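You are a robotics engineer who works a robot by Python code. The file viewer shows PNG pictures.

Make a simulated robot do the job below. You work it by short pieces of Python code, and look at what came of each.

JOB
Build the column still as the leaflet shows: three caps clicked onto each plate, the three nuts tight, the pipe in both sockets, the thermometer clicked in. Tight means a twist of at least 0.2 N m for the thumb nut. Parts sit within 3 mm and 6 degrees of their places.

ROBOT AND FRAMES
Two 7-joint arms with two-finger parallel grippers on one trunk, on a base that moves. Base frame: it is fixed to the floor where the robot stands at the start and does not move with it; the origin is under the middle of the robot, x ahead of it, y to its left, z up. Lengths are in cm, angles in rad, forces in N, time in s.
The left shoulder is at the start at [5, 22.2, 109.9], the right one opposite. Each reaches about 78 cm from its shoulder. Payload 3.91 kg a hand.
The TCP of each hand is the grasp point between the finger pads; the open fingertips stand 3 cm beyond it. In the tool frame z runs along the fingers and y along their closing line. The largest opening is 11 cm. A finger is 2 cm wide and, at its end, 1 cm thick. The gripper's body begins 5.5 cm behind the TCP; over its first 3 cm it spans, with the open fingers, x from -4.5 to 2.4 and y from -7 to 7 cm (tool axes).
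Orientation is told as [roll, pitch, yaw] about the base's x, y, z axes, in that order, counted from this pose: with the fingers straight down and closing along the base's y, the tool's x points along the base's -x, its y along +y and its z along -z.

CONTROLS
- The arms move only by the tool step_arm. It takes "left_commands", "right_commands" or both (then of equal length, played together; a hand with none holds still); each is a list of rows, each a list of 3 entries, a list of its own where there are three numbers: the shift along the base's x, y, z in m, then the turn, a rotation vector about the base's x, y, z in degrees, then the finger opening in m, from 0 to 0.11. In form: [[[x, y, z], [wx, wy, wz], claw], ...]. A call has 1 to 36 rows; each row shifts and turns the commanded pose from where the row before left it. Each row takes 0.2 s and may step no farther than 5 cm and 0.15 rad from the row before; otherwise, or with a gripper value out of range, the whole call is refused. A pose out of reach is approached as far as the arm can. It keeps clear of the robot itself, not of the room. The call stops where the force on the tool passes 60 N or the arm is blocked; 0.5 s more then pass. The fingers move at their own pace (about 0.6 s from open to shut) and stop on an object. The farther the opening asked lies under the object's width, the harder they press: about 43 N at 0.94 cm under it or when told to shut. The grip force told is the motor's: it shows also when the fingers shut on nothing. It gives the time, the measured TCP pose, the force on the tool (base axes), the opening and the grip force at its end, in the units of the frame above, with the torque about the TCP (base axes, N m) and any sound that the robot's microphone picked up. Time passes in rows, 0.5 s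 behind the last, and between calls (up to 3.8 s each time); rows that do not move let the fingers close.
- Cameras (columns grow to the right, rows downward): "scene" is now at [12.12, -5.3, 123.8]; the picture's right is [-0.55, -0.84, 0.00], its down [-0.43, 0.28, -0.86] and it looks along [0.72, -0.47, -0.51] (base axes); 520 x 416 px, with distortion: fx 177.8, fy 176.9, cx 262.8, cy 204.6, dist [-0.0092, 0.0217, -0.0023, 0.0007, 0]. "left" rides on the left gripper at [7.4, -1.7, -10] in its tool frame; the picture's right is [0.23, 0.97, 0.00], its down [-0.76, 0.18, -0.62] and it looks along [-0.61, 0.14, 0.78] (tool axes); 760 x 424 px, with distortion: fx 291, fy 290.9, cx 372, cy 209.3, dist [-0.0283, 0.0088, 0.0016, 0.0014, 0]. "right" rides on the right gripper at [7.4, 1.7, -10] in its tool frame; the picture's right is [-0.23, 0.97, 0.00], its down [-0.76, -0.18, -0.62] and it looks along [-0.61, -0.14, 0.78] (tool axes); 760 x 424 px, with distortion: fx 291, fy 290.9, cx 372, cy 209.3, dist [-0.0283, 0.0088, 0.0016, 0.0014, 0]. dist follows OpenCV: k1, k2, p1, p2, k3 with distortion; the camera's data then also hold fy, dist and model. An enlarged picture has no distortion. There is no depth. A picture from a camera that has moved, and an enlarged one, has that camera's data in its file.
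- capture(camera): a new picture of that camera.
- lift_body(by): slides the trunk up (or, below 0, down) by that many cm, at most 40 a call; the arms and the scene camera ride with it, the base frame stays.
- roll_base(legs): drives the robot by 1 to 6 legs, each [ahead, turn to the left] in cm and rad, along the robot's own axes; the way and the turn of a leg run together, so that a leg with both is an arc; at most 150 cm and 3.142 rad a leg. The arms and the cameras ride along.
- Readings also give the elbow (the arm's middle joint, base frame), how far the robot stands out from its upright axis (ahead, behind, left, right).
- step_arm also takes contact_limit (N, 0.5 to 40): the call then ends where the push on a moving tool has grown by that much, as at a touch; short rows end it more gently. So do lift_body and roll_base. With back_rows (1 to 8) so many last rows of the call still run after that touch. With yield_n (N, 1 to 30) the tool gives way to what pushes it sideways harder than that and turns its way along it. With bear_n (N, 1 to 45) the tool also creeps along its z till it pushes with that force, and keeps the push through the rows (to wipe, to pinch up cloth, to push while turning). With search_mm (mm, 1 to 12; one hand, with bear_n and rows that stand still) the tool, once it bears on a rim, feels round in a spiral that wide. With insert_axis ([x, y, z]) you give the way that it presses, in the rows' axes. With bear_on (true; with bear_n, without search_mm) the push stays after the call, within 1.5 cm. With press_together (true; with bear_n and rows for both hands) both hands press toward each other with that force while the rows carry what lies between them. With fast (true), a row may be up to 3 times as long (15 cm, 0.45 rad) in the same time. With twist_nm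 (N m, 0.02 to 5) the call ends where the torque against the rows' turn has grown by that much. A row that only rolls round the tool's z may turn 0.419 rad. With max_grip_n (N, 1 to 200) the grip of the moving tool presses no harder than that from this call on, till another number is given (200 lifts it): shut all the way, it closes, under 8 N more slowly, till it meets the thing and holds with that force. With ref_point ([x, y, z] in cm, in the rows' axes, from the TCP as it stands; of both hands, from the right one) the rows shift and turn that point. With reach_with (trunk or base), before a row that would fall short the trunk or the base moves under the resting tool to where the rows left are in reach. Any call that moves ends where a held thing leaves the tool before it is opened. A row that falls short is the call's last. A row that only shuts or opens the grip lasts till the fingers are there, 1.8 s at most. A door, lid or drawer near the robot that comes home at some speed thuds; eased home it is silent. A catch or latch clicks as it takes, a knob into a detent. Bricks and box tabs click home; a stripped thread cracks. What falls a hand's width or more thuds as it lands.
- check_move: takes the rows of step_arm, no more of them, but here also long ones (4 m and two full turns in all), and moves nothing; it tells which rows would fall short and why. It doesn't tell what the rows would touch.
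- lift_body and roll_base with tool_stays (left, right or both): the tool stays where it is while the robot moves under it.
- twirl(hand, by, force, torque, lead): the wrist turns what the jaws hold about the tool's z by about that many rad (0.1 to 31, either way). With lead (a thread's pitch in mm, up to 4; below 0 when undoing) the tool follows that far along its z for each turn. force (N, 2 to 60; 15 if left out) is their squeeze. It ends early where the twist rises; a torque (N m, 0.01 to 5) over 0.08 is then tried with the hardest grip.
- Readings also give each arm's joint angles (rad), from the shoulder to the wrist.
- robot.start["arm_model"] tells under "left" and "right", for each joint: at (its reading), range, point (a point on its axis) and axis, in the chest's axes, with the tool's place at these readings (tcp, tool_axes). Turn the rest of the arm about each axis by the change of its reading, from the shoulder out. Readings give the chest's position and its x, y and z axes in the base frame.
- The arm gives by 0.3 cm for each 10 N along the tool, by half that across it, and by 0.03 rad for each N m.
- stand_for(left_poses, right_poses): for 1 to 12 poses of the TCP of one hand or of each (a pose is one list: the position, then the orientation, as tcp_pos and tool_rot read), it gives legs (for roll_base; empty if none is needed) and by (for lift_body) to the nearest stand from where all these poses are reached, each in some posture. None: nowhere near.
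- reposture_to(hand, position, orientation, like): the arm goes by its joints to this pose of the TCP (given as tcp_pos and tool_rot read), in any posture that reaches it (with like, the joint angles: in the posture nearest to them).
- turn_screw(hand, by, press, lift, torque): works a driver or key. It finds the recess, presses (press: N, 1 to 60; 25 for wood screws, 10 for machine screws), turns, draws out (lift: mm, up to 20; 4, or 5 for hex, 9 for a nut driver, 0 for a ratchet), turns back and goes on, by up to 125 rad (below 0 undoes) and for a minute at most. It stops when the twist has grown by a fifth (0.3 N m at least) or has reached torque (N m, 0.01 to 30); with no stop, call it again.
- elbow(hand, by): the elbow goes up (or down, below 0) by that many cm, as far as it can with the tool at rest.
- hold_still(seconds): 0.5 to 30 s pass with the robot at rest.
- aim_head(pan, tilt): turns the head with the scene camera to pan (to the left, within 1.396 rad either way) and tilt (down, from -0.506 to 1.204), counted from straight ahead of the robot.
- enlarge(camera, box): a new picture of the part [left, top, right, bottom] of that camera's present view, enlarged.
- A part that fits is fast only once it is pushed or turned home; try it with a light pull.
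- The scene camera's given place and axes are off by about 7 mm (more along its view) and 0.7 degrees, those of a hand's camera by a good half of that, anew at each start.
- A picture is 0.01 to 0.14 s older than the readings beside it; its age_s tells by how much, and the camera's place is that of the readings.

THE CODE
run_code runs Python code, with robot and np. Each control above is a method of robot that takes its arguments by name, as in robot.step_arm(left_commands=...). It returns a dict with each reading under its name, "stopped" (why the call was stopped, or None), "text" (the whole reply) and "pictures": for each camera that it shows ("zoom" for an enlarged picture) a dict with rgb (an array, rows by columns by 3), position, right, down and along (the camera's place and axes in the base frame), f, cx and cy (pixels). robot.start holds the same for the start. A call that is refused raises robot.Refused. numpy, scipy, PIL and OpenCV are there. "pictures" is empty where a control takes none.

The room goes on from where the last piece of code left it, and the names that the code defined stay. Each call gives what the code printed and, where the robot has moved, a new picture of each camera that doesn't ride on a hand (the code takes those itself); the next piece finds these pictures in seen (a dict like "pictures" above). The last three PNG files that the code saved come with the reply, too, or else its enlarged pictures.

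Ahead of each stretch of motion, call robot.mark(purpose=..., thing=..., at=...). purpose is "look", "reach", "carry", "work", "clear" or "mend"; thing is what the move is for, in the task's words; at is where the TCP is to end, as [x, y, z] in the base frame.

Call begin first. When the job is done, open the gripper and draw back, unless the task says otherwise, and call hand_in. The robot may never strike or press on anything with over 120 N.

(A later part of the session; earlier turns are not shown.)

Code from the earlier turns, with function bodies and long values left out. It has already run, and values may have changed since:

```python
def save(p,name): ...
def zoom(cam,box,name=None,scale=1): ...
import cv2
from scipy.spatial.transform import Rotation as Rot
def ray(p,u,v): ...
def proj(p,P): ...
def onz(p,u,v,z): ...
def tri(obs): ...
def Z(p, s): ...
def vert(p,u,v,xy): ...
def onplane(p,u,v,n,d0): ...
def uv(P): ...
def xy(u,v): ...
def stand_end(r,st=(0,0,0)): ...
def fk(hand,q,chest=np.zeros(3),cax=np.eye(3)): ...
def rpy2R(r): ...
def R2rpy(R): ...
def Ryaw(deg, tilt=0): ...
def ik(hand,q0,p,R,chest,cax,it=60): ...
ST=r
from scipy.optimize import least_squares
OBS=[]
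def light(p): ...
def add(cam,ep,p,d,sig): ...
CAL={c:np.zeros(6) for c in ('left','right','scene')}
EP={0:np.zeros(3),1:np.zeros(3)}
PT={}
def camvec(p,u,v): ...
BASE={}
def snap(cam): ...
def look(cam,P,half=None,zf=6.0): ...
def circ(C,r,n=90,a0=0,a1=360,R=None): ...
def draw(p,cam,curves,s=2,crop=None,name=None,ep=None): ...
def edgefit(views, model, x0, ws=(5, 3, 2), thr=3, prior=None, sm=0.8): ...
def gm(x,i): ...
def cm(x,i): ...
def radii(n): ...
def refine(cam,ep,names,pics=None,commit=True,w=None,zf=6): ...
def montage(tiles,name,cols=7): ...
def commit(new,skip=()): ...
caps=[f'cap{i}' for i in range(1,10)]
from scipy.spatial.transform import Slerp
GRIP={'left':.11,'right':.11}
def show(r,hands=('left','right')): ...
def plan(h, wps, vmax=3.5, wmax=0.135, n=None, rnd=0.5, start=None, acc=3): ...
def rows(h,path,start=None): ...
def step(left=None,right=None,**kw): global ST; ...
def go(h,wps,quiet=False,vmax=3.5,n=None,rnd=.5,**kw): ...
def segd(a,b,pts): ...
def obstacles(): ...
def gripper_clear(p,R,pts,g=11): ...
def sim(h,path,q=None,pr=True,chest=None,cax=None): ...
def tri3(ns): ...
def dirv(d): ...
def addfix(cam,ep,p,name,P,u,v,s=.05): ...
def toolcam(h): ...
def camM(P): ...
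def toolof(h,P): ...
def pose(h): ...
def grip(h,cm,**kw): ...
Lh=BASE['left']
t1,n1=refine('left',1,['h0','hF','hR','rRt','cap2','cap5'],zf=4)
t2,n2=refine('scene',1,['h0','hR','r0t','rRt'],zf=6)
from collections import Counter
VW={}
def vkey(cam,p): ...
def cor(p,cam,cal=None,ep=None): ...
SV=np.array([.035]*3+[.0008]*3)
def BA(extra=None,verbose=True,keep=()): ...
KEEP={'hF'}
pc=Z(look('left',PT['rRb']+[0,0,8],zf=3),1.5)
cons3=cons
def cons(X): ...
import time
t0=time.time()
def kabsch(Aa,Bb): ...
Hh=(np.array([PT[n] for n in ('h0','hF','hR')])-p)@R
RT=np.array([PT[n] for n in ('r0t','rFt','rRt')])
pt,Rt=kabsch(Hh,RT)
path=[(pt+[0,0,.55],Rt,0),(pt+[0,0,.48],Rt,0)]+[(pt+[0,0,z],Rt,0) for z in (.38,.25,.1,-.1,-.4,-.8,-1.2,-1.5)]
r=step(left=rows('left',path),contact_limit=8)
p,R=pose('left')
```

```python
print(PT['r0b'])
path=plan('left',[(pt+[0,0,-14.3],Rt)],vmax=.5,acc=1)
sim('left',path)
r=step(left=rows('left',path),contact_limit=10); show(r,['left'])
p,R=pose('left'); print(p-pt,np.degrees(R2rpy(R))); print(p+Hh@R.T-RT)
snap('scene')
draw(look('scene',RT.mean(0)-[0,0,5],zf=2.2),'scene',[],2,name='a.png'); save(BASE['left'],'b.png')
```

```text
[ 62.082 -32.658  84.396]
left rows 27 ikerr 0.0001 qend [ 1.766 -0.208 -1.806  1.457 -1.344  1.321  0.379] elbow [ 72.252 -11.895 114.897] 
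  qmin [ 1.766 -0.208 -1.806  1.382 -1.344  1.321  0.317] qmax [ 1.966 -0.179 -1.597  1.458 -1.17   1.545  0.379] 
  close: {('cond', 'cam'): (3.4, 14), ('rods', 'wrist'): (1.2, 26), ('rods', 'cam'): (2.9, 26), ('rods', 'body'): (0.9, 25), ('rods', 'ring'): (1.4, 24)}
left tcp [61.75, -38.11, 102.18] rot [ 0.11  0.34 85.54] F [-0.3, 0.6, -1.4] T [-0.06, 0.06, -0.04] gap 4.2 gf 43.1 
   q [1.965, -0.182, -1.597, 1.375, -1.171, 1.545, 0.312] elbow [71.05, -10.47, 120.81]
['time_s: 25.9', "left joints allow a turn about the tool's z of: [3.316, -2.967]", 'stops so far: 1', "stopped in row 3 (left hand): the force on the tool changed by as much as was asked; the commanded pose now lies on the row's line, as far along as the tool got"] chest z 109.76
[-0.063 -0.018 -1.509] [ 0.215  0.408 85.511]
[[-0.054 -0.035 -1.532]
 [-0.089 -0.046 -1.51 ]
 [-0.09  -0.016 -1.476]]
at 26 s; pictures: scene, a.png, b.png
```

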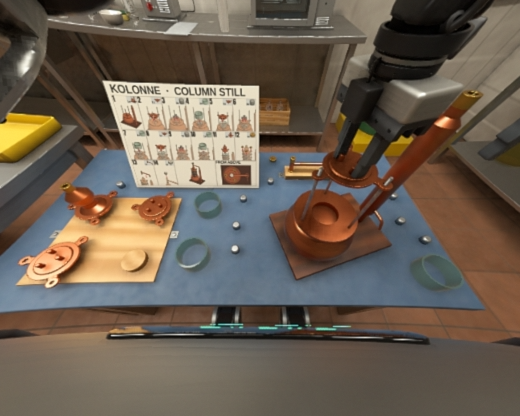

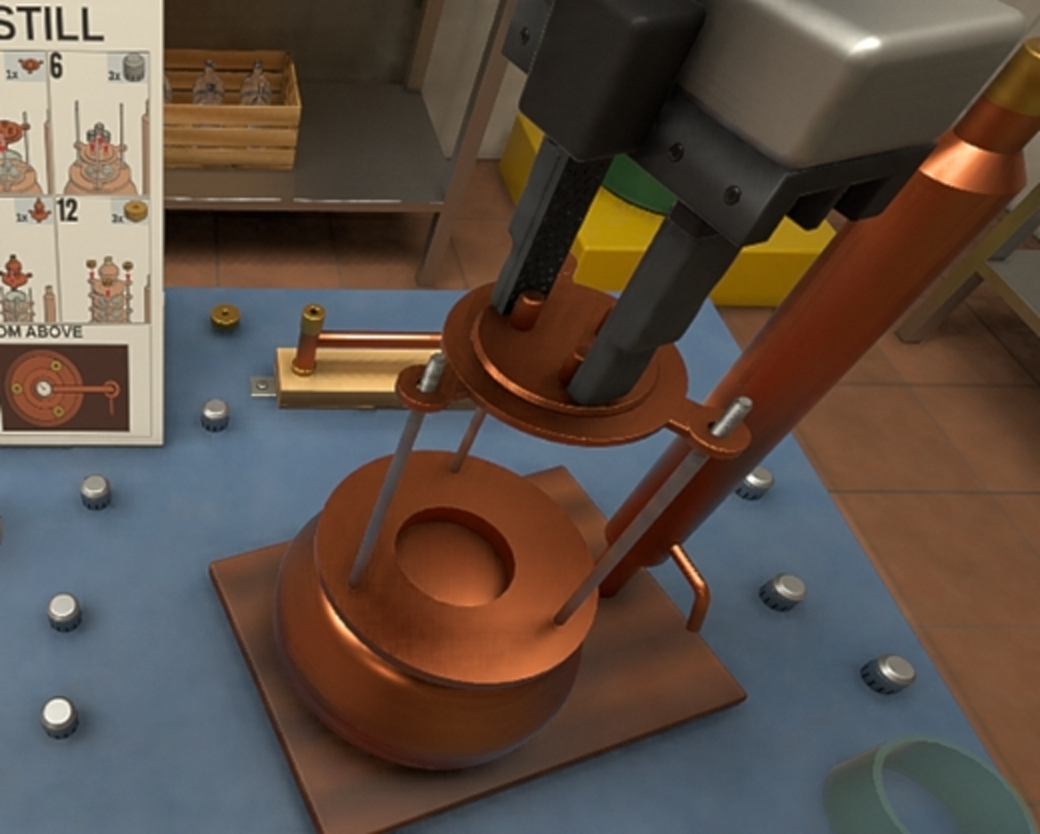

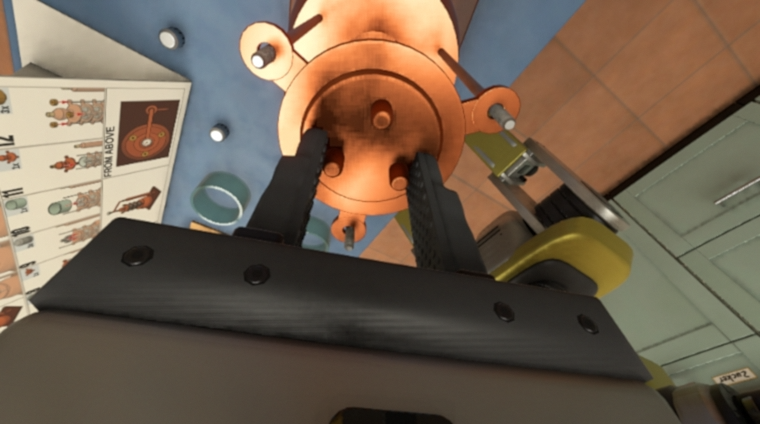

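```python
ts=[]
for k,n in enumerate(('r0t','rFt','rRt')):
    C=p+R@Hh[k]; q=look('left',C+[0,0,.5],zf=9); im=draw(q,'left',[circ(C,.39,24),circ(PT[n],.2,16),circ([PT[n][0],PT[n][1],C[2]],.3,24)],1); ts.append(im[:420,170:590])
for k,n in ((0,'r0t'),(2,'rRt')):
    C=p+R@Hh[k]; q=look('scene',C,zf=14); im=draw(q,'scene',[],1); ts.append(cv2.resize(im[:416,52:468],(420,420)))
montage(ts,'a.png',cols=3)
```

```text
at 26 s; pictures: a.png
```

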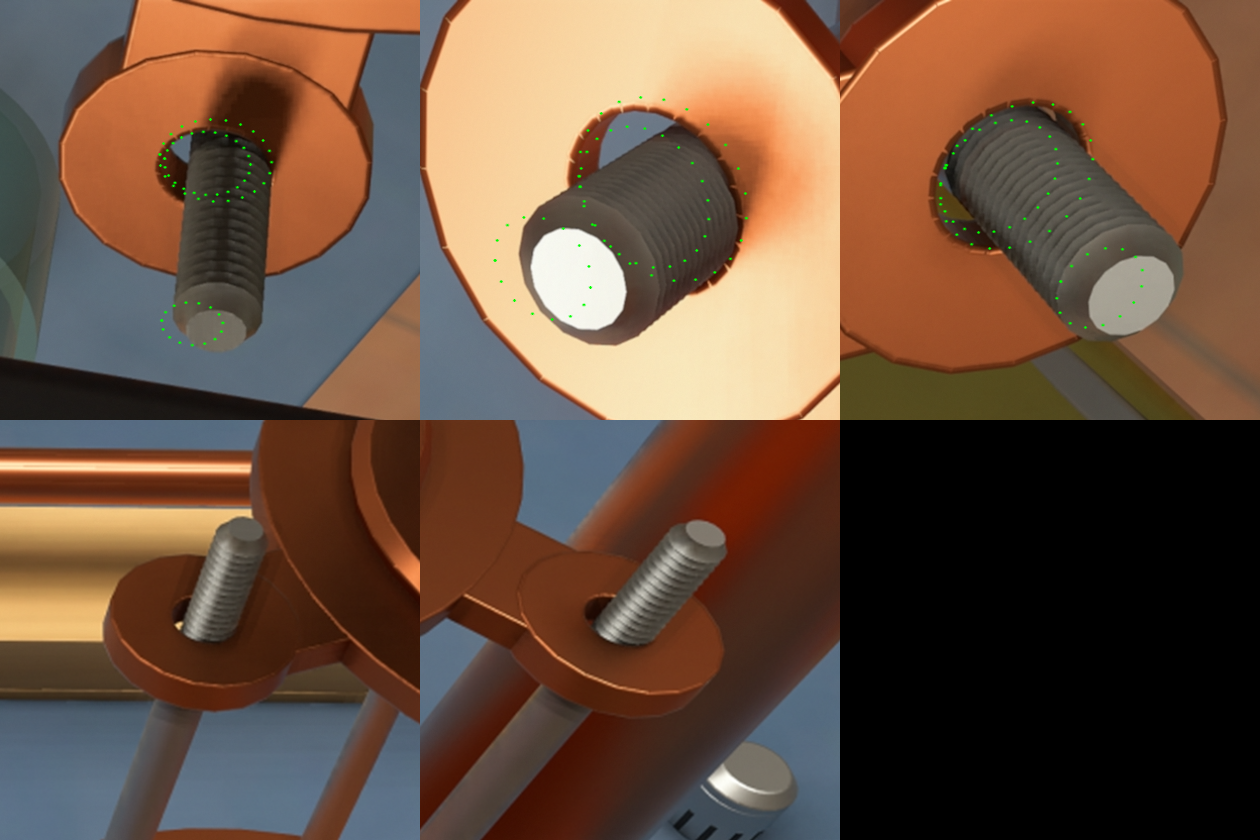

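```python
def lugs3(x,dz=0): # x: cx,cy,cz,ang(deg)
    return [np.array(x[:3])+6*dirv(x[3]+120*k)+[0,0,dz] for k in range(3)]
def fit_rods(h,x0,ws=(25,10,4,2),zf=6,which=(0,1,2),zs=.2):
    V=[cor(look(h,lugs3(x0)[k],zf=zf),h) for k in which]
    m=lambda x,i:[circ(lugs3(x)[which[i]],.195,40)]
    x,e,n=edgefit(V,m,x0,ws=ws,prior=[1,1,zs,5],thr=5); return x,e,[(v,m(x,i)) for i,v in enumerate(V)]
def fit_lugs(h,x0,ws=(10,4,2),zf=5,which=(0,1,2),hole=True,zs=.2):
    V=[cor(look(h,lugs3(x0)[k],zf=zf),h) for k in which]
    def m(x,i):
        C=lugs3(x)[which[i]]; d=C-V[i]['position']; a=np.degrees(np.arctan2(d[1],d[0]))
        return [circ(C,1.1,40,a-80,a+80),circ(C-[0,0,.4],1.1,30,a+110,a+250)]+([circ(C,.395,40)] if hole else [])
    x,e,n=edgefit(V,m,x0,ws=ws,prior=[1,1,zs,5],thr=5); return x,e,[(v,m(x,i)) for i,v in enumerate(V)]
def tile(v,curves,size=280,pad=1.25):
    U=np.vstack([proj(v,c_) for c_ in curves]); c0=(U.max(0)+U.min(0))/2; half=max(np.ptp(U,axis=0).max()/2*pad,40); s=size/2/half
    t=cv2.warpAffine(v['rgb'],np.array([[s,0,size/2-s*c0[0]],[0,s,size/2-s*c0[1]]]),(size,size),flags=cv2.INTER_CUBIC)
    for a,b_ in U[::2]: cv2.circle(t,(int(round((s*(a-c0[0])+size/2)*16)),int(round((s*(b_-c0[1])+size/2)*16))),12,(0,255,0),-1,cv2.LINE_AA,4)
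    return t
CS,aS=tri3(['r0t','rFt','rRt'])
xr,e,T1=fit_rods('left',np.r_[CS+[-.13,0,0],aS]); print('rods',xr,e,CS,aS)
Cp=p+R@Hh.mean(0)
xl,e,T2=fit_lugs('left',np.r_[Cp,aS],hole=False); print('plate',xl,e,Cp)
print('delta',xr-xl)
montage([tile(*t) for t in T1+T2],'a.png',cols=3)
```

```text
rods [ 61.466 -38.632 100.144 -34.409] 0.42 [ 61.622 -38.64  100.114] -34.42527262964272
plate [ 61.541 -38.626  98.583 -34.473] 0.61 [ 61.544 -38.673  98.608]
delta [-0.075 -0.006  1.561  0.064]
at 26 s; pictures: a.png
```

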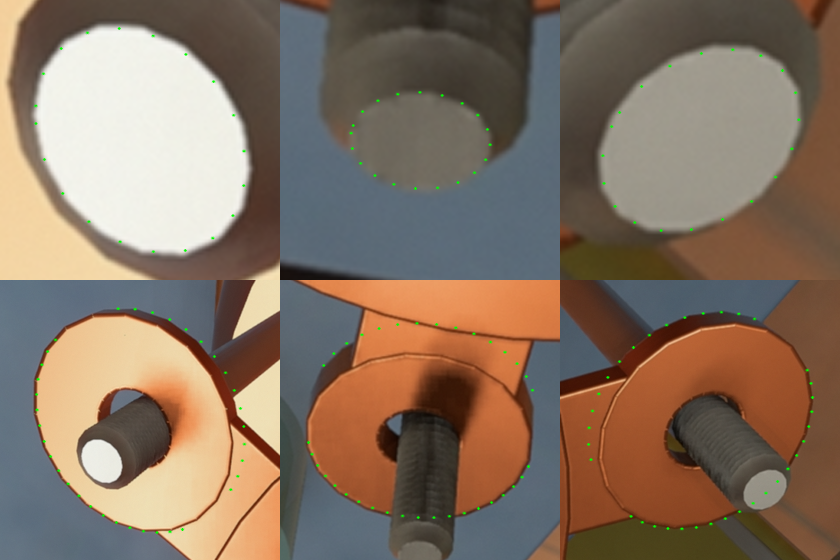

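```python
def raw(ds,g,w=None): return [[[float(a)/100 for a in d],[0,0,0] if w is None else list(w),g/100] for d in ds]
rw=raw([(-.085,-.03,.08),(0,0,-.1),(0,0,-.15),(0,0,-.2),(0,0,-.3)]+[(0,0,-.5)]*12,0)
r=step(left=rw,contact_limit=10); show(r,['left'])
p,R=pose('left'); print(p-pt,np.degrees(R2rpy(R)))
snap('scene')
draw(look('scene',RT.mean(0)-[0,0,1],zf=2.2),'scene',[],2,name='a.png'); save(BASE['left'],'b.png')
```

```text
left tcp [61.67, -38.29, 102.27] rot [ 0.06  0.17 85.66] F [-0.1, 0.9, -2.1] T [0.01, 0.01, -0.03] gap 4.2 gf 43.5 
   q [1.965, -0.187, -1.595, 1.368, -1.169, 1.55, 0.311] elbow [71.14, -10.97, 120.73]
['time_s: 27.6', "left joints allow a turn about the tool's z of: [3.316, -2.967]", 'stops so far: 1', "stopped in row 6 (left hand): the force on the tool changed by as much as was asked; the commanded pose now lies on the row's line, as far along as the tool got"] chest z 109.76
[-0.177 -0.029 -1.49 ] [ 0.161  0.17  85.563]
at 28 s; pictures: scene, a.png, b.png
```

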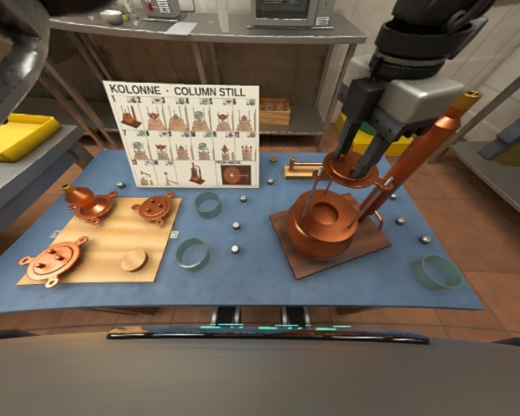

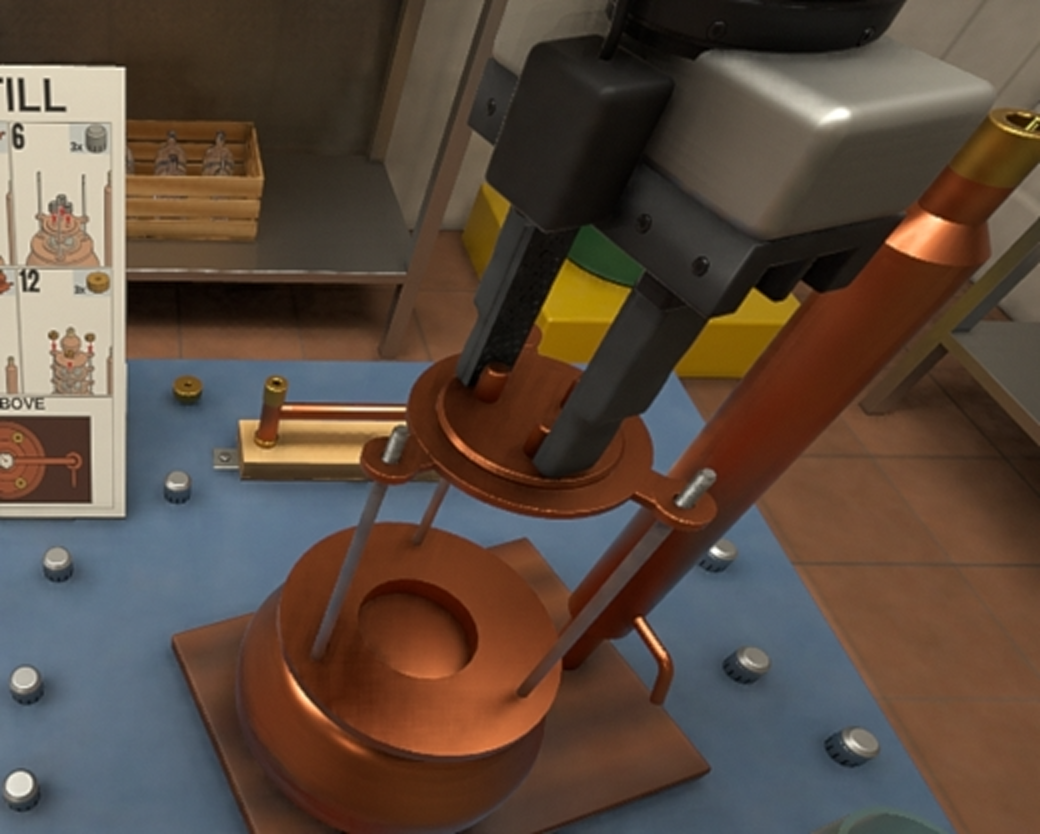

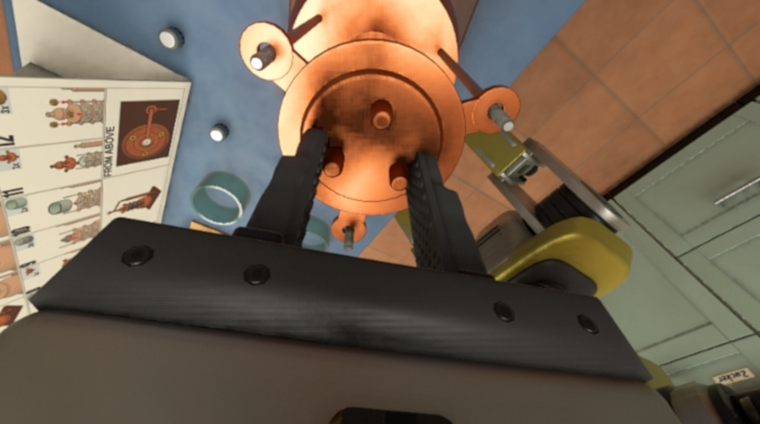

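```python
def fit_lugs(h,x0,ws=(8,4,2),zf=5,which=(0,1,2),hole=True,zs=.2):
    V=[cor(look(h,lugs3(x0)[k],zf=zf),h) for k in which]
    def m(x,i):
        C=lugs3(x)[which[i]]
        return [circ(C,1.08,80)]+([circ(C,.395,40)] if hole else [])
    x,e,n=edgefit(V,m,x0,ws=ws,prior=[1,1,zs,5],thr=5); return x,e,[(v,m(x,i)) for i,v in enumerate(V)]
xr,e,T1=fit_rods('left',np.r_[CS+[-.2,0,0],aS]); print('rods',xr,e)
Cp=p+R@Hh.mean(0)
xl,e,T2=fit_lugs('left',np.r_[Cp,aS],hole=True); print('plate',xl,e,Cp)
print('delta',xr-xl)
ts=[tile(t[0],t[1]+[circ([c_[0],c_[1],xl[2]],.3,30)],420) for t,c_ in zip(T2,lugs3(xr))]
for k,n in ((0,'r0t'),(2,'rRt')):
    C=p+R@Hh[k]; q=look('scene',C-[0,0,.4],zf=16); im=draw(q,'scene',[],1); ts.append(cv2.resize(im[:416,52:468],(420,420)))
montage(ts,'a.png',cols=3)
```

```text
rods [ 61.392 -38.568 100.159 -34.368] 0.56
plate [ 61.449 -38.628  98.644 -34.314] 0.69 [ 61.435 -38.669  98.624]
delta [-0.056  0.061  1.515 -0.054]
at 28 s; pictures: a.png
```

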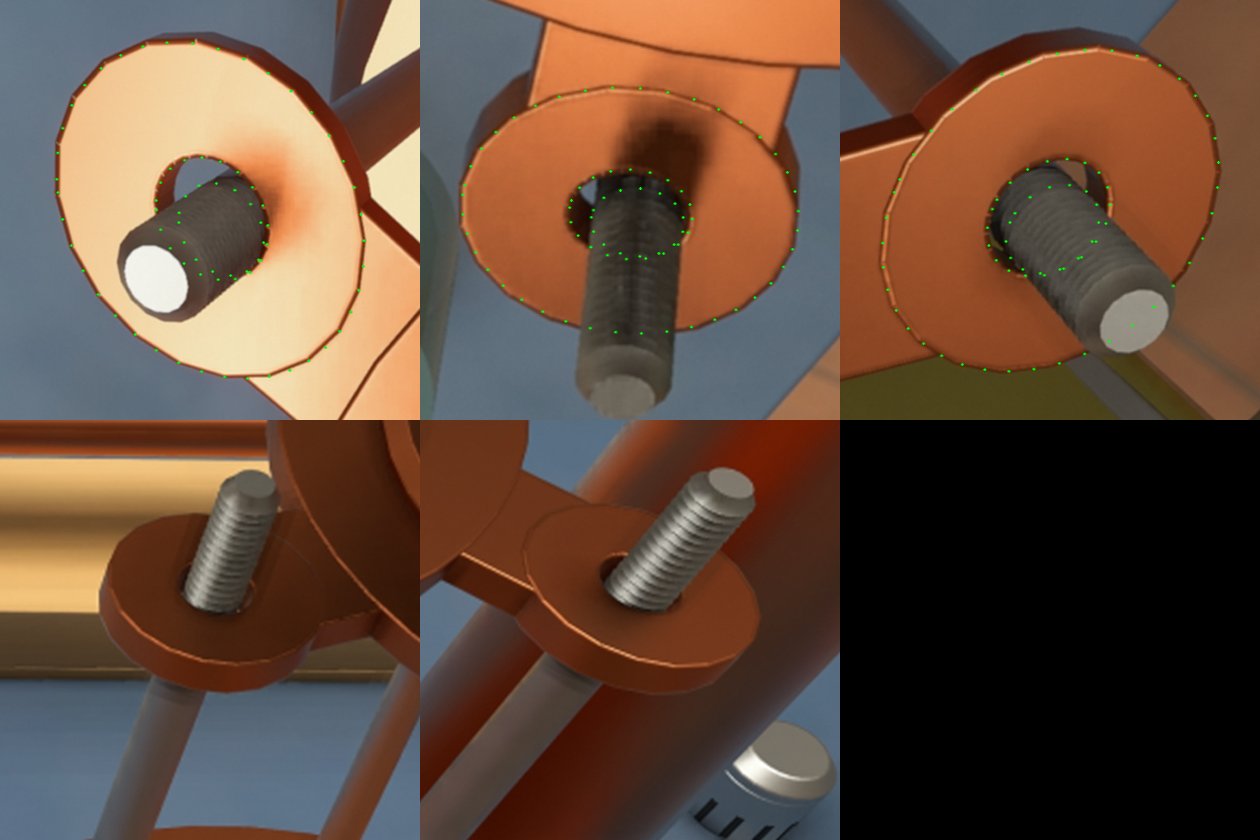

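```python
robot.mark(purpose='mend',thing='plate',at=[61.65,-38.1,94.5])
r=step(left=raw([(-.05,.06,.05),(0,0,0)],0)); show(r,['left'])
p,R=pose('left')
xr,e,T1=fit_rods('left',np.r_[CS+[-.2,0,0],aS]); Cp=p+R@Hh.mean(0); xl,e2,T2=fit_lugs('left',np.r_[Cp,aS]); print('delta',xr-xl,e,e2,xr)
r=step(left=raw([(0,0,0)]*3,0),bear_n=6,search_mm=2); show(r,['left'])
p,R=pose('left'); print(p-pt,np.degrees(R2rpy(R)))
snap('scene')
draw(look('scene',RT.mean(0)-[0,0,1],zf=2.2),'scene',[],2,name='a.png'); save(BASE['left'],'b.png')
```

```text
left tcp [61.61, -38.15, 102.1] rot [ 0.06  0.29 85.66] F [0.4, 0.8, -4.4] T [0.05, 0.0, -0.02] gap 4.2 gf 43.3 
   q [1.965, -0.185, -1.595, 1.374, -1.169, 1.548, 0.314] elbow [71.14, -10.97, 120.73]
['time_s: 28.1', "left joints allow a turn about the tool's z of: [3.316, -2.967]", 'stops so far: 1'] chest z 109.77
delta [-0.084  0.078  1.316 -0.145] 0.7 0.66 [ 61.522 -38.537  99.952 -34.483]
left tcp [61.69, -38.25, 94.26] rot [ 0.06  0.29 85.66] F [-0.1, 0.4, -3.3] T [-0.01, 0.01, 0.01] gap 4.2 gf 42.8 
   q [1.84, -0.194, -1.719, 1.442, -1.279, 1.407, 0.356] elbow [71.55, -11.3, 117.33]
['time_s: 40.3', "left joints allow a turn about the tool's z of: [3.316, -2.793]", 'stops so far: 1'] chest z 109.77
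[-0.076 -0.049 -9.384] [ 0.165  0.281 85.614]
at 40 s; pictures: scene, a.png, b.png
```

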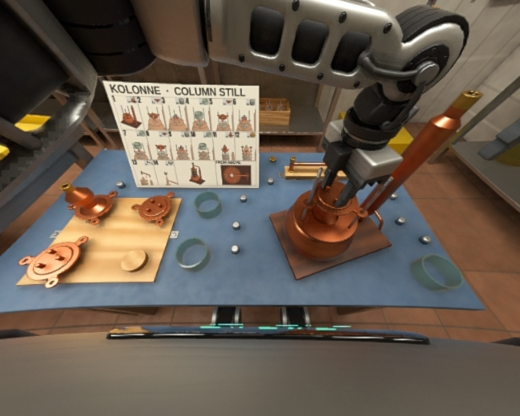

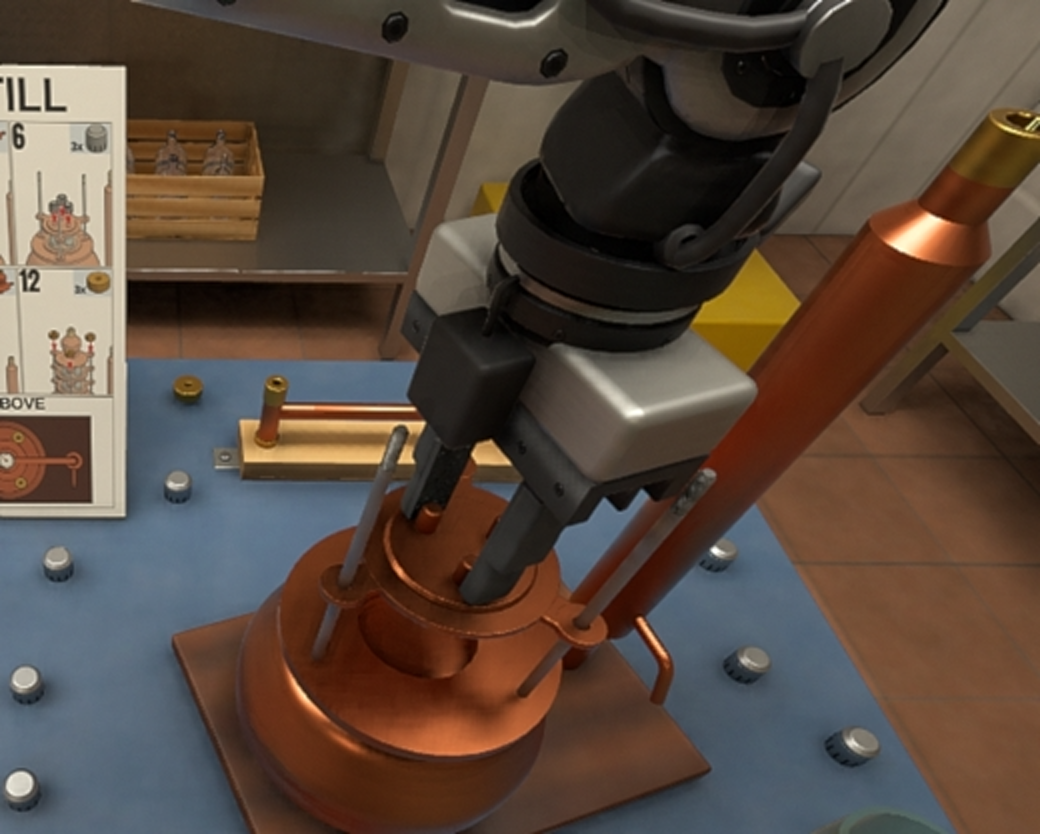

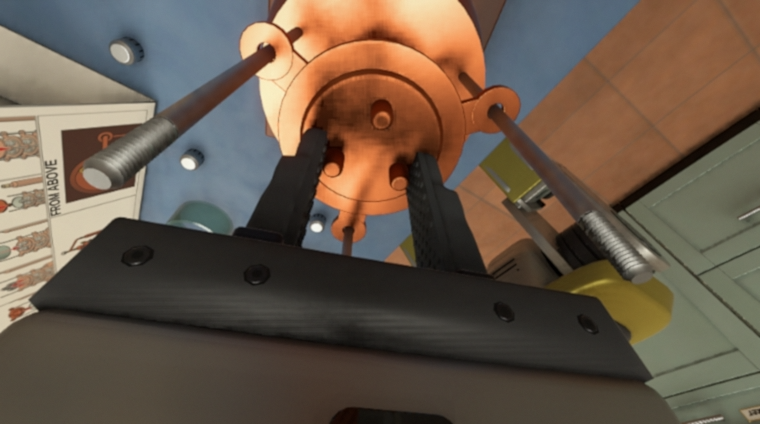

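```python
print([l for l in ST['text'].split('\n') if l.startswith('left')])
def show(r,hands=('left','right')):
    for h in hands:
        print(h,'tcp',r[h+'_tcp_pos'],'rot',np.round(np.degrees(r[h+'_tool_rot']),2),'F',r[h+'_wrist_force'],'T',r[h+'_wrist_torque'],'gap',r[h+'_finger_gap'],'gf',r[h+'_grip_force'],'\n   q',r[h+'_joint angles'],'elbow',r[h+'_elbow'])
    std=[a+b_ for a in ('left_','right_') for b_ in ('tcp_pos','tool_rot','wrist_force','wrist_torque','finger_gap','grip_force','joint angles','elbow')]
    ex=[l for l in r['text'].split('\n') if not l.startswith(tuple(std)+('trunk travel','robot x','stands out','chest','head pan','stops so far')) and 'joints allow' not in l]
    print(ex,'chest z',r['chest position'][2])
robot.mark(purpose='carry',thing='plate',at=[61.65,-38.1,88.3])
r=step(left=raw([(0,0,-.3)]+[(0,0,-.5)]*10+[(0,0,-.25)]*2+[(0,0,-.15)]*5,0),contact_limit=8); show(r,['left'])
p,R=pose('left'); print(p-pt,np.degrees(R2rpy(R)))
snap('scene')
draw(look('scene',RT.mean(0)-[0,0,8],zf=2.6),'scene',[],2,name='a.png'); save(BASE['left'],'b.png')
```

```text
['left_tcp_pos: [61.69, -38.25, 94.26]', 'left_tool_rot: [0.001, 0.005, 1.495]', 'left_wrist_force: [-0.1, 0.4, -3.3]', 'left_mean force: [-0.04, -0.13, -3.64]', 'left_wrist_torque: [-0.01, 0.01, 0.01]', 'left_finger_gap: 4.2', 'left_grip_force: 42.8', 'left_joint angles: [1.84, -0.194, -1.719, 1.442, -1.279, 1.407, 0.356]', 'left_elbow: [71.55, -11.3, 117.33]', "left joints allow a turn about the tool's z of: [3.316, -2.793]"]
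left tcp [61.6, -38.3, 88.21] rot [ 0.06  0.29 85.66] F [0.7, 0.9, -2.8] T [-0.05, 0.0, 0.0] gap 4.2 gf 42.9 
   q [1.74, -0.213, -1.817, 1.447, -1.365, 1.309, 0.377] elbow [72.28, -12.17, 114.25]
['time_s: 44.3', "stopped in row 17 (left hand): the force on the tool changed by as much as was asked; the commanded pose now lies on the row's line, as far along as the tool got"] chest z 109.76
[ -0.107  -0.079 -15.326] [ 0.128  0.282 85.593]
at 44 s; pictures: scene, a.png, b.png
```

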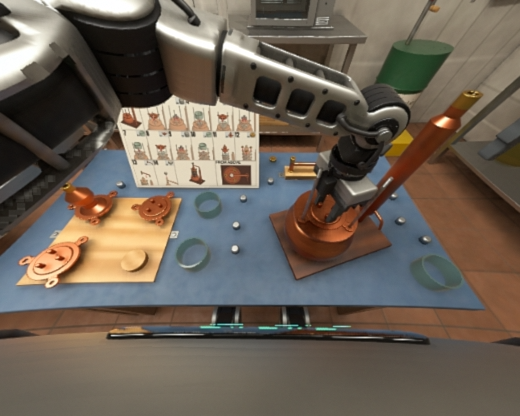

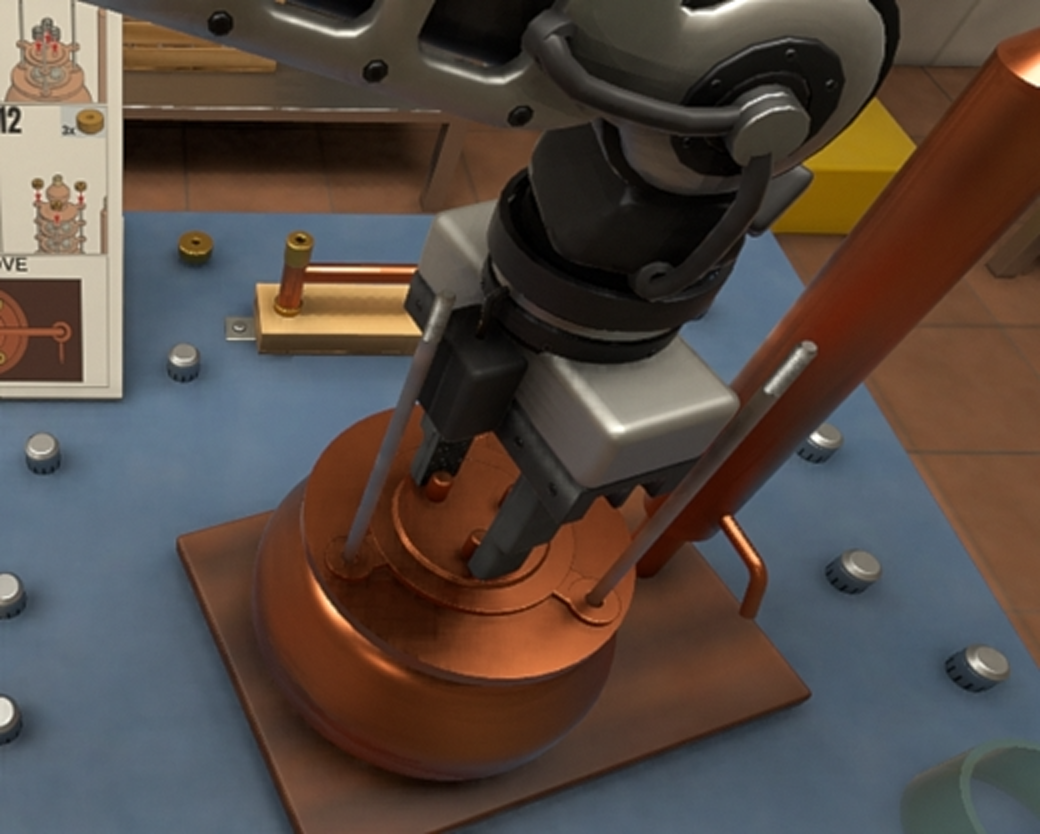

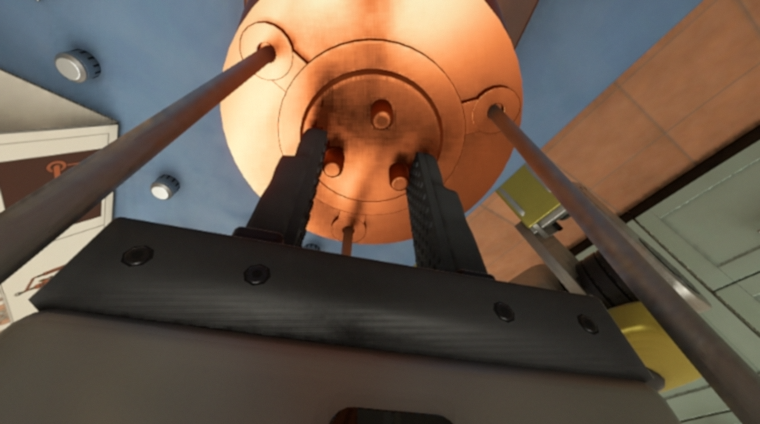

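```python
SV=np.array([.06]*3+[.001]*3)
BA(cons,False)
CS,aS=tri3(['r0t','rFt','rRt']); yawS=aS+120; zT=np.mean([PT[n][2] for n in caps])-1.8
print(CS,aS,zT,[(n,PT[n][:2]) for n in caps],PT['condt'])
ZP1=PT['r0b'][2]+.4; print(ZP1, p[2]-3.49)
def capgrip(n,yaw,hgt=.4,off=.35): return np.r_[PT[n][:2],zT+hgt+2.95]-off*dirv(yaw)
p,R=pose('left')
cL=capgrip('cap4',yawS); cR=capgrip('cap8',yawS+120)
pl=plan('left',[(p+[0,0,.01],None,5.0)],n=2)+plan('left',[(p+[0,0,1],None,5.0),([p[0],p[1],105.5],None,4.6),([64.3,-25,105],None,4.2),(cL+[0,0,16],Ryaw(yawS),4),(cL+[0,0,4],None,4)])
for i in range(2,5): pl[i]=(pl[i][0],pl[i][1],.05)
pl[0]=(p,R,.05); pl[1]=(p,R,.05)
pr_=plan('right',[([48.5,-65.5,100],Ryaw(-90),8),([51.5,-66.5,92],Ryaw(-145),5),(cR+[0,0,4],Ryaw(yawS+120),4)],n=len(pl))
sim('left',pl); sim('right',pr_)
print(robot.check_move(left_commands=rows('left',pl),right_commands=rows('right',pr_))['text'])
```

```text
[ 61.606 -38.651 100.084] -34.443187484987135 71.86527837346618 [('cap1', array([103.168,  12.709])), ('cap2', array([ 81.647, -24.376])), ('cap3', array([ 72.779, -19.052])), ('cap4', array([ 65.845, -16.504])), ('cap5', array([ 85.468, -35.947])), ('cap6', array([ 76.91 , -73.262])), ('cap7', array([ 63.444, -71.452])), ('cap8', array([ 55.28 , -65.748])), ('cap9', array([ 48.043, -67.184]))] [ 60.52  -53.712 107.64 ]
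84.7629111686809 84.78776196894746
left rows 22 ikerr 0.0001 qend [ 1.57   0.456 -2.013  2.169 -1.832  1.209  0.524] elbow [ 79.366   6.291 108.888] 
  qmin [ 1.57  -0.212 -2.013  1.394 -1.832  1.209  0.321] qmax [ 2.017  0.503 -1.529  2.249 -1.119  1.594  0.524] 
  close: {('cond', 'cam'): (3.3, 2), ('rods', 'fore'): (3.6, 1), ('rods', 'wrist'): (0.8, 0), ('rods', 'cam'): (3.0, 2), ('rods', 'body'): (0.9, 4), ('rods', 'fing'): (2.4, 4), ('rods', 'ring'): (1.5, 2)}
right rows 22 ikerr 0.0152 qend [ 1.083  1.331 -1.376  1.721 -1.728  1.312 -0.458] elbow [ 27.86  -63.306 105.894] 
  qmin [ 1.083  1.331 -1.376  1.721 -1.728  1.312 -2.658] qmax [ 1.465  1.583 -1.011  1.919 -1.447  1.987 -0.458] 
  close: {('cond', 'cam'): (3.4, 13)}
every row is in reach
at 44 s; pictures: scene
```

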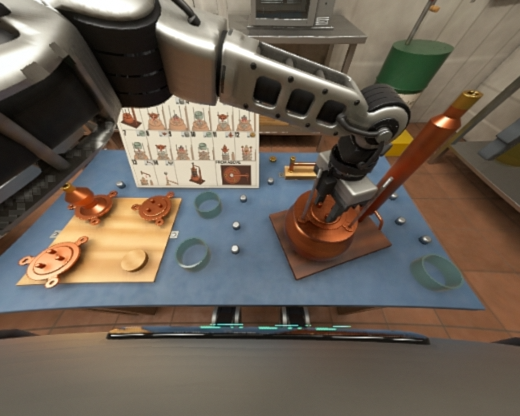

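```python
def plan(h,wps,vmax=3.5,wmax=.135,n=None,rnd=.5,start=None,acc=3,g0=None):
    # wps: (pos,R or None,grip cm or None,[speed cm/row]); corners are rounded
    p0,R0=pose(h) if start is None else start; P=[p0];Rs=[R0];G=[GRIP[h] if g0 is None else g0/100];Vs=[]
    for w in wps:
        w=tuple(w)+(None,)*(4-len(w))
        P.append(np.array(w[0],float)); Rs.append(w[1] if w[1] is not None else Rs[-1]); G.append(w[2]/100 if w[2] is not None else G[-1]); Vs.append(w[3] or vmax)
    P=np.array(P); K=len(P)-1
    ang=np.array([np.linalg.norm(Rot.from_matrix(Rs[i+1]@Rs[i].T).as_rotvec()) for i in range(K)]); dist=np.linalg.norm(np.diff(P,axis=0),axis=1)
    dur=np.maximum(np.maximum(dist/np.array(Vs),ang/wmax),1e-3); T=np.r_[0,np.cumsum(dur)]
    sl=Slerp(T,Rot.from_matrix(np.array(Rs)))
    lin=lambda t:np.array([np.interp(t,T,P[:,k]) for k in range(3)])
    def at(t):
        for i in range(1,K):
            d=rnd*min(dur[i-1],dur[i],3.)
            if abs(t-T[i])<d:
                s=(t-T[i]+d)/(2*d); return (1-s)**2*lin(T[i]-d)+2*s*(1-s)*P[i]+s*s*lin(T[i]+d)
        return lin(t)
    N=int(np.ceil(T[-1]+min(acc,max(1,T[-1])))); N=max(N,n or 0) if T[-1]>.5 else (n or N)
    k=np.arange(N); ra=min(acc,N/2); w=np.minimum(1,np.minimum(k+.5,N-k-.5)/ra); w=np.maximum(w,.15); ts=np.cumsum(w)/w.sum()*T[-1]; ts[-1]=T[-1]
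    return [(at(t),sl(min(t,T[-1])).as_matrix(),float(np.interp(t,T,G))) for t in ts]
def hold(h,cm,n=2):
    p,R=pose(h); return [(p,R,cm/100)]*n
p,R=pose('left')
pl=hold('left',5)+plan('left',[([p[0],p[1],97],None,5.0,2),([p[0],p[1],105.5],None,5),([64.3,-25,105],Ryaw(yawS),4.2),(cL+[0,0,16],None,4),(cL+[0,0,4],None,4)],g0=5)
pr_=plan('right',[([48.5,-65.5,100],Ryaw(-90),8),([51.5,-66.5,92],Ryaw(-145),5),(cR+[0,0,4],Ryaw(yawS+120),4)],n=len(pl))
print(len(pl),len(pr_))
robot.mark(purpose='reach',thing='cap',at=[float(a) for a in cL])
r=step(left=rows('left',pl),right=rows('right',pr_)); show(r)
snap('left');snap('right');snap('scene'); save(BASE['left'],'a.png'); save(BASE['right'],'b.png')
draw(look('scene',[CS[0],CS[1],87],zf=4),'scene',[],2,name='c.png')
```

```text
24 24
left tcp [65.83, -16.87, 79.26] rot [-0.17 -0.17 85.54] F [-0.2, 0.6, -0.5] T [0.0, 0.01, -0.01] gap 4.01 gf 0.1 
   q [1.557, 0.454, -2.018, 2.159, -1.847, 1.211, 0.522] elbow [79.06, 6.09, 109.22]
right tcp [55.64, -65.51, 79.15] rot [  -0.06    0.17 -154.41] F [-0.2, 0.5, -0.2] T [-0.01, 0.0, 0.02] gap 3.98 gf 0.1 
   q [0.894, 1.307, -1.166, 1.712, -1.773, 1.344, -0.463] elbow [27.5, -62.89, 104.96]
['time_s: 49.7'] chest z 110.28
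at 50 s; pictures: scene, a.png, b.png, c.png
```

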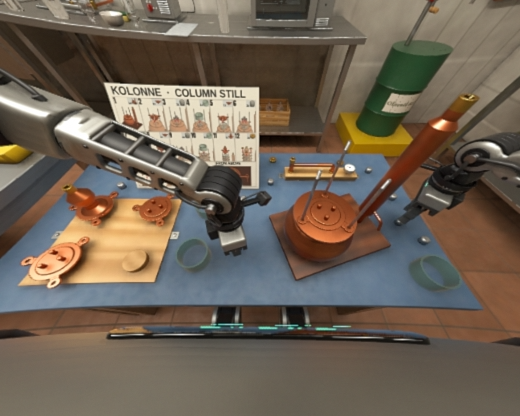

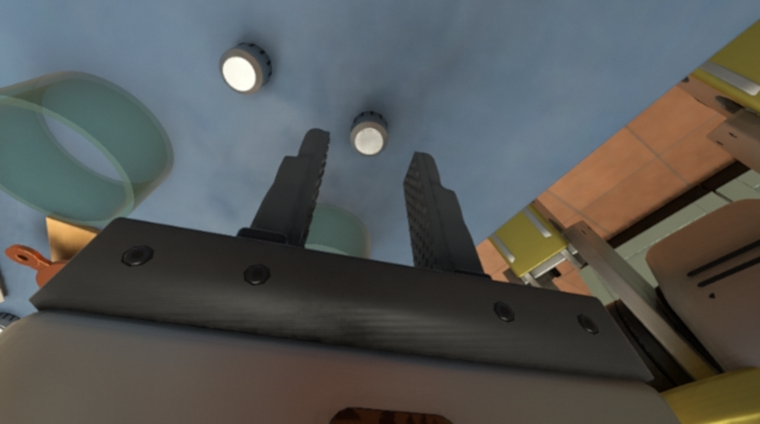

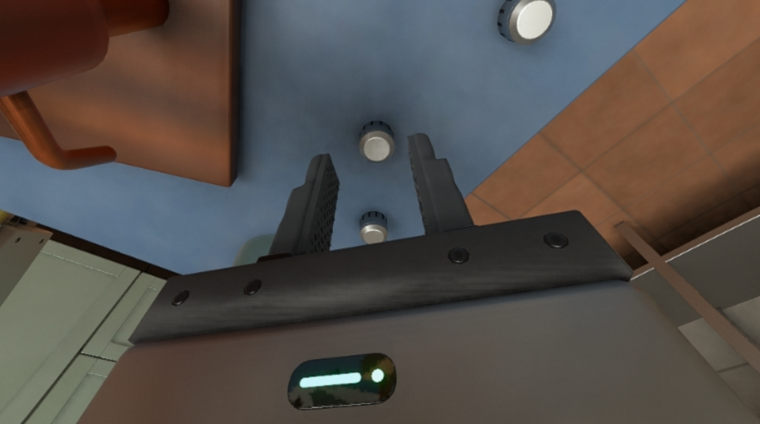

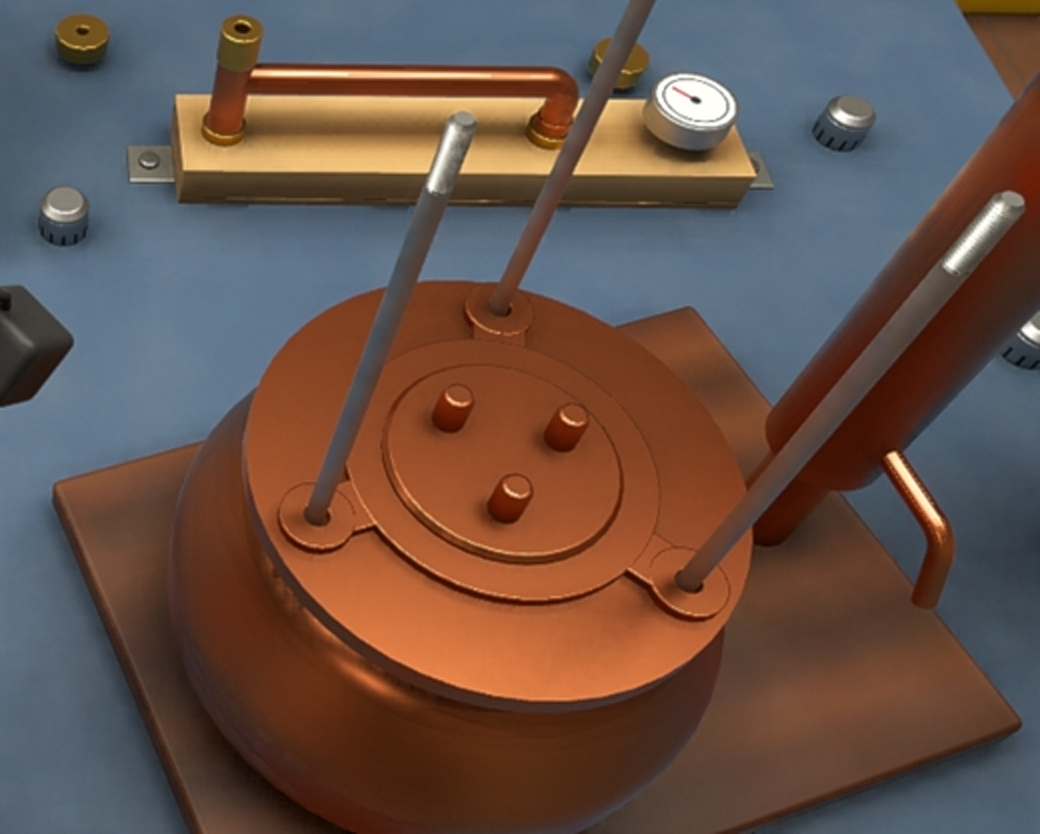

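```python
t1,n1=refine('left',1,['cap3','cap4'],zf=4,w=14)
t2,n2=refine('right',1,['cap7','cap8','cap9'],zf=4,w=20)
t3,n3=refine('scene',1,['cap5','cap6','r0t','rRt','rFt','cap9'])
montage(t1+t2+t3,'a.png',cols=6)
pfr=zoom('right',[280,110,480,222],'b.png',1.5)
p,R=toolof('right',BASE['right']); g=ST['right_finger_gap']/2+.09
for t in [(1,-g,2.88),(1,g,2.88),(-1,-g,2.88)]: print(proj(cor(Z(pfr,1.5),'right'),p+R@np.array(t)))
```

```text
[[252.172 271.661]]
[[698.508 176.524]]
[[317.896 446.098]]
at 50 s; pictures: a.png, b.png
```

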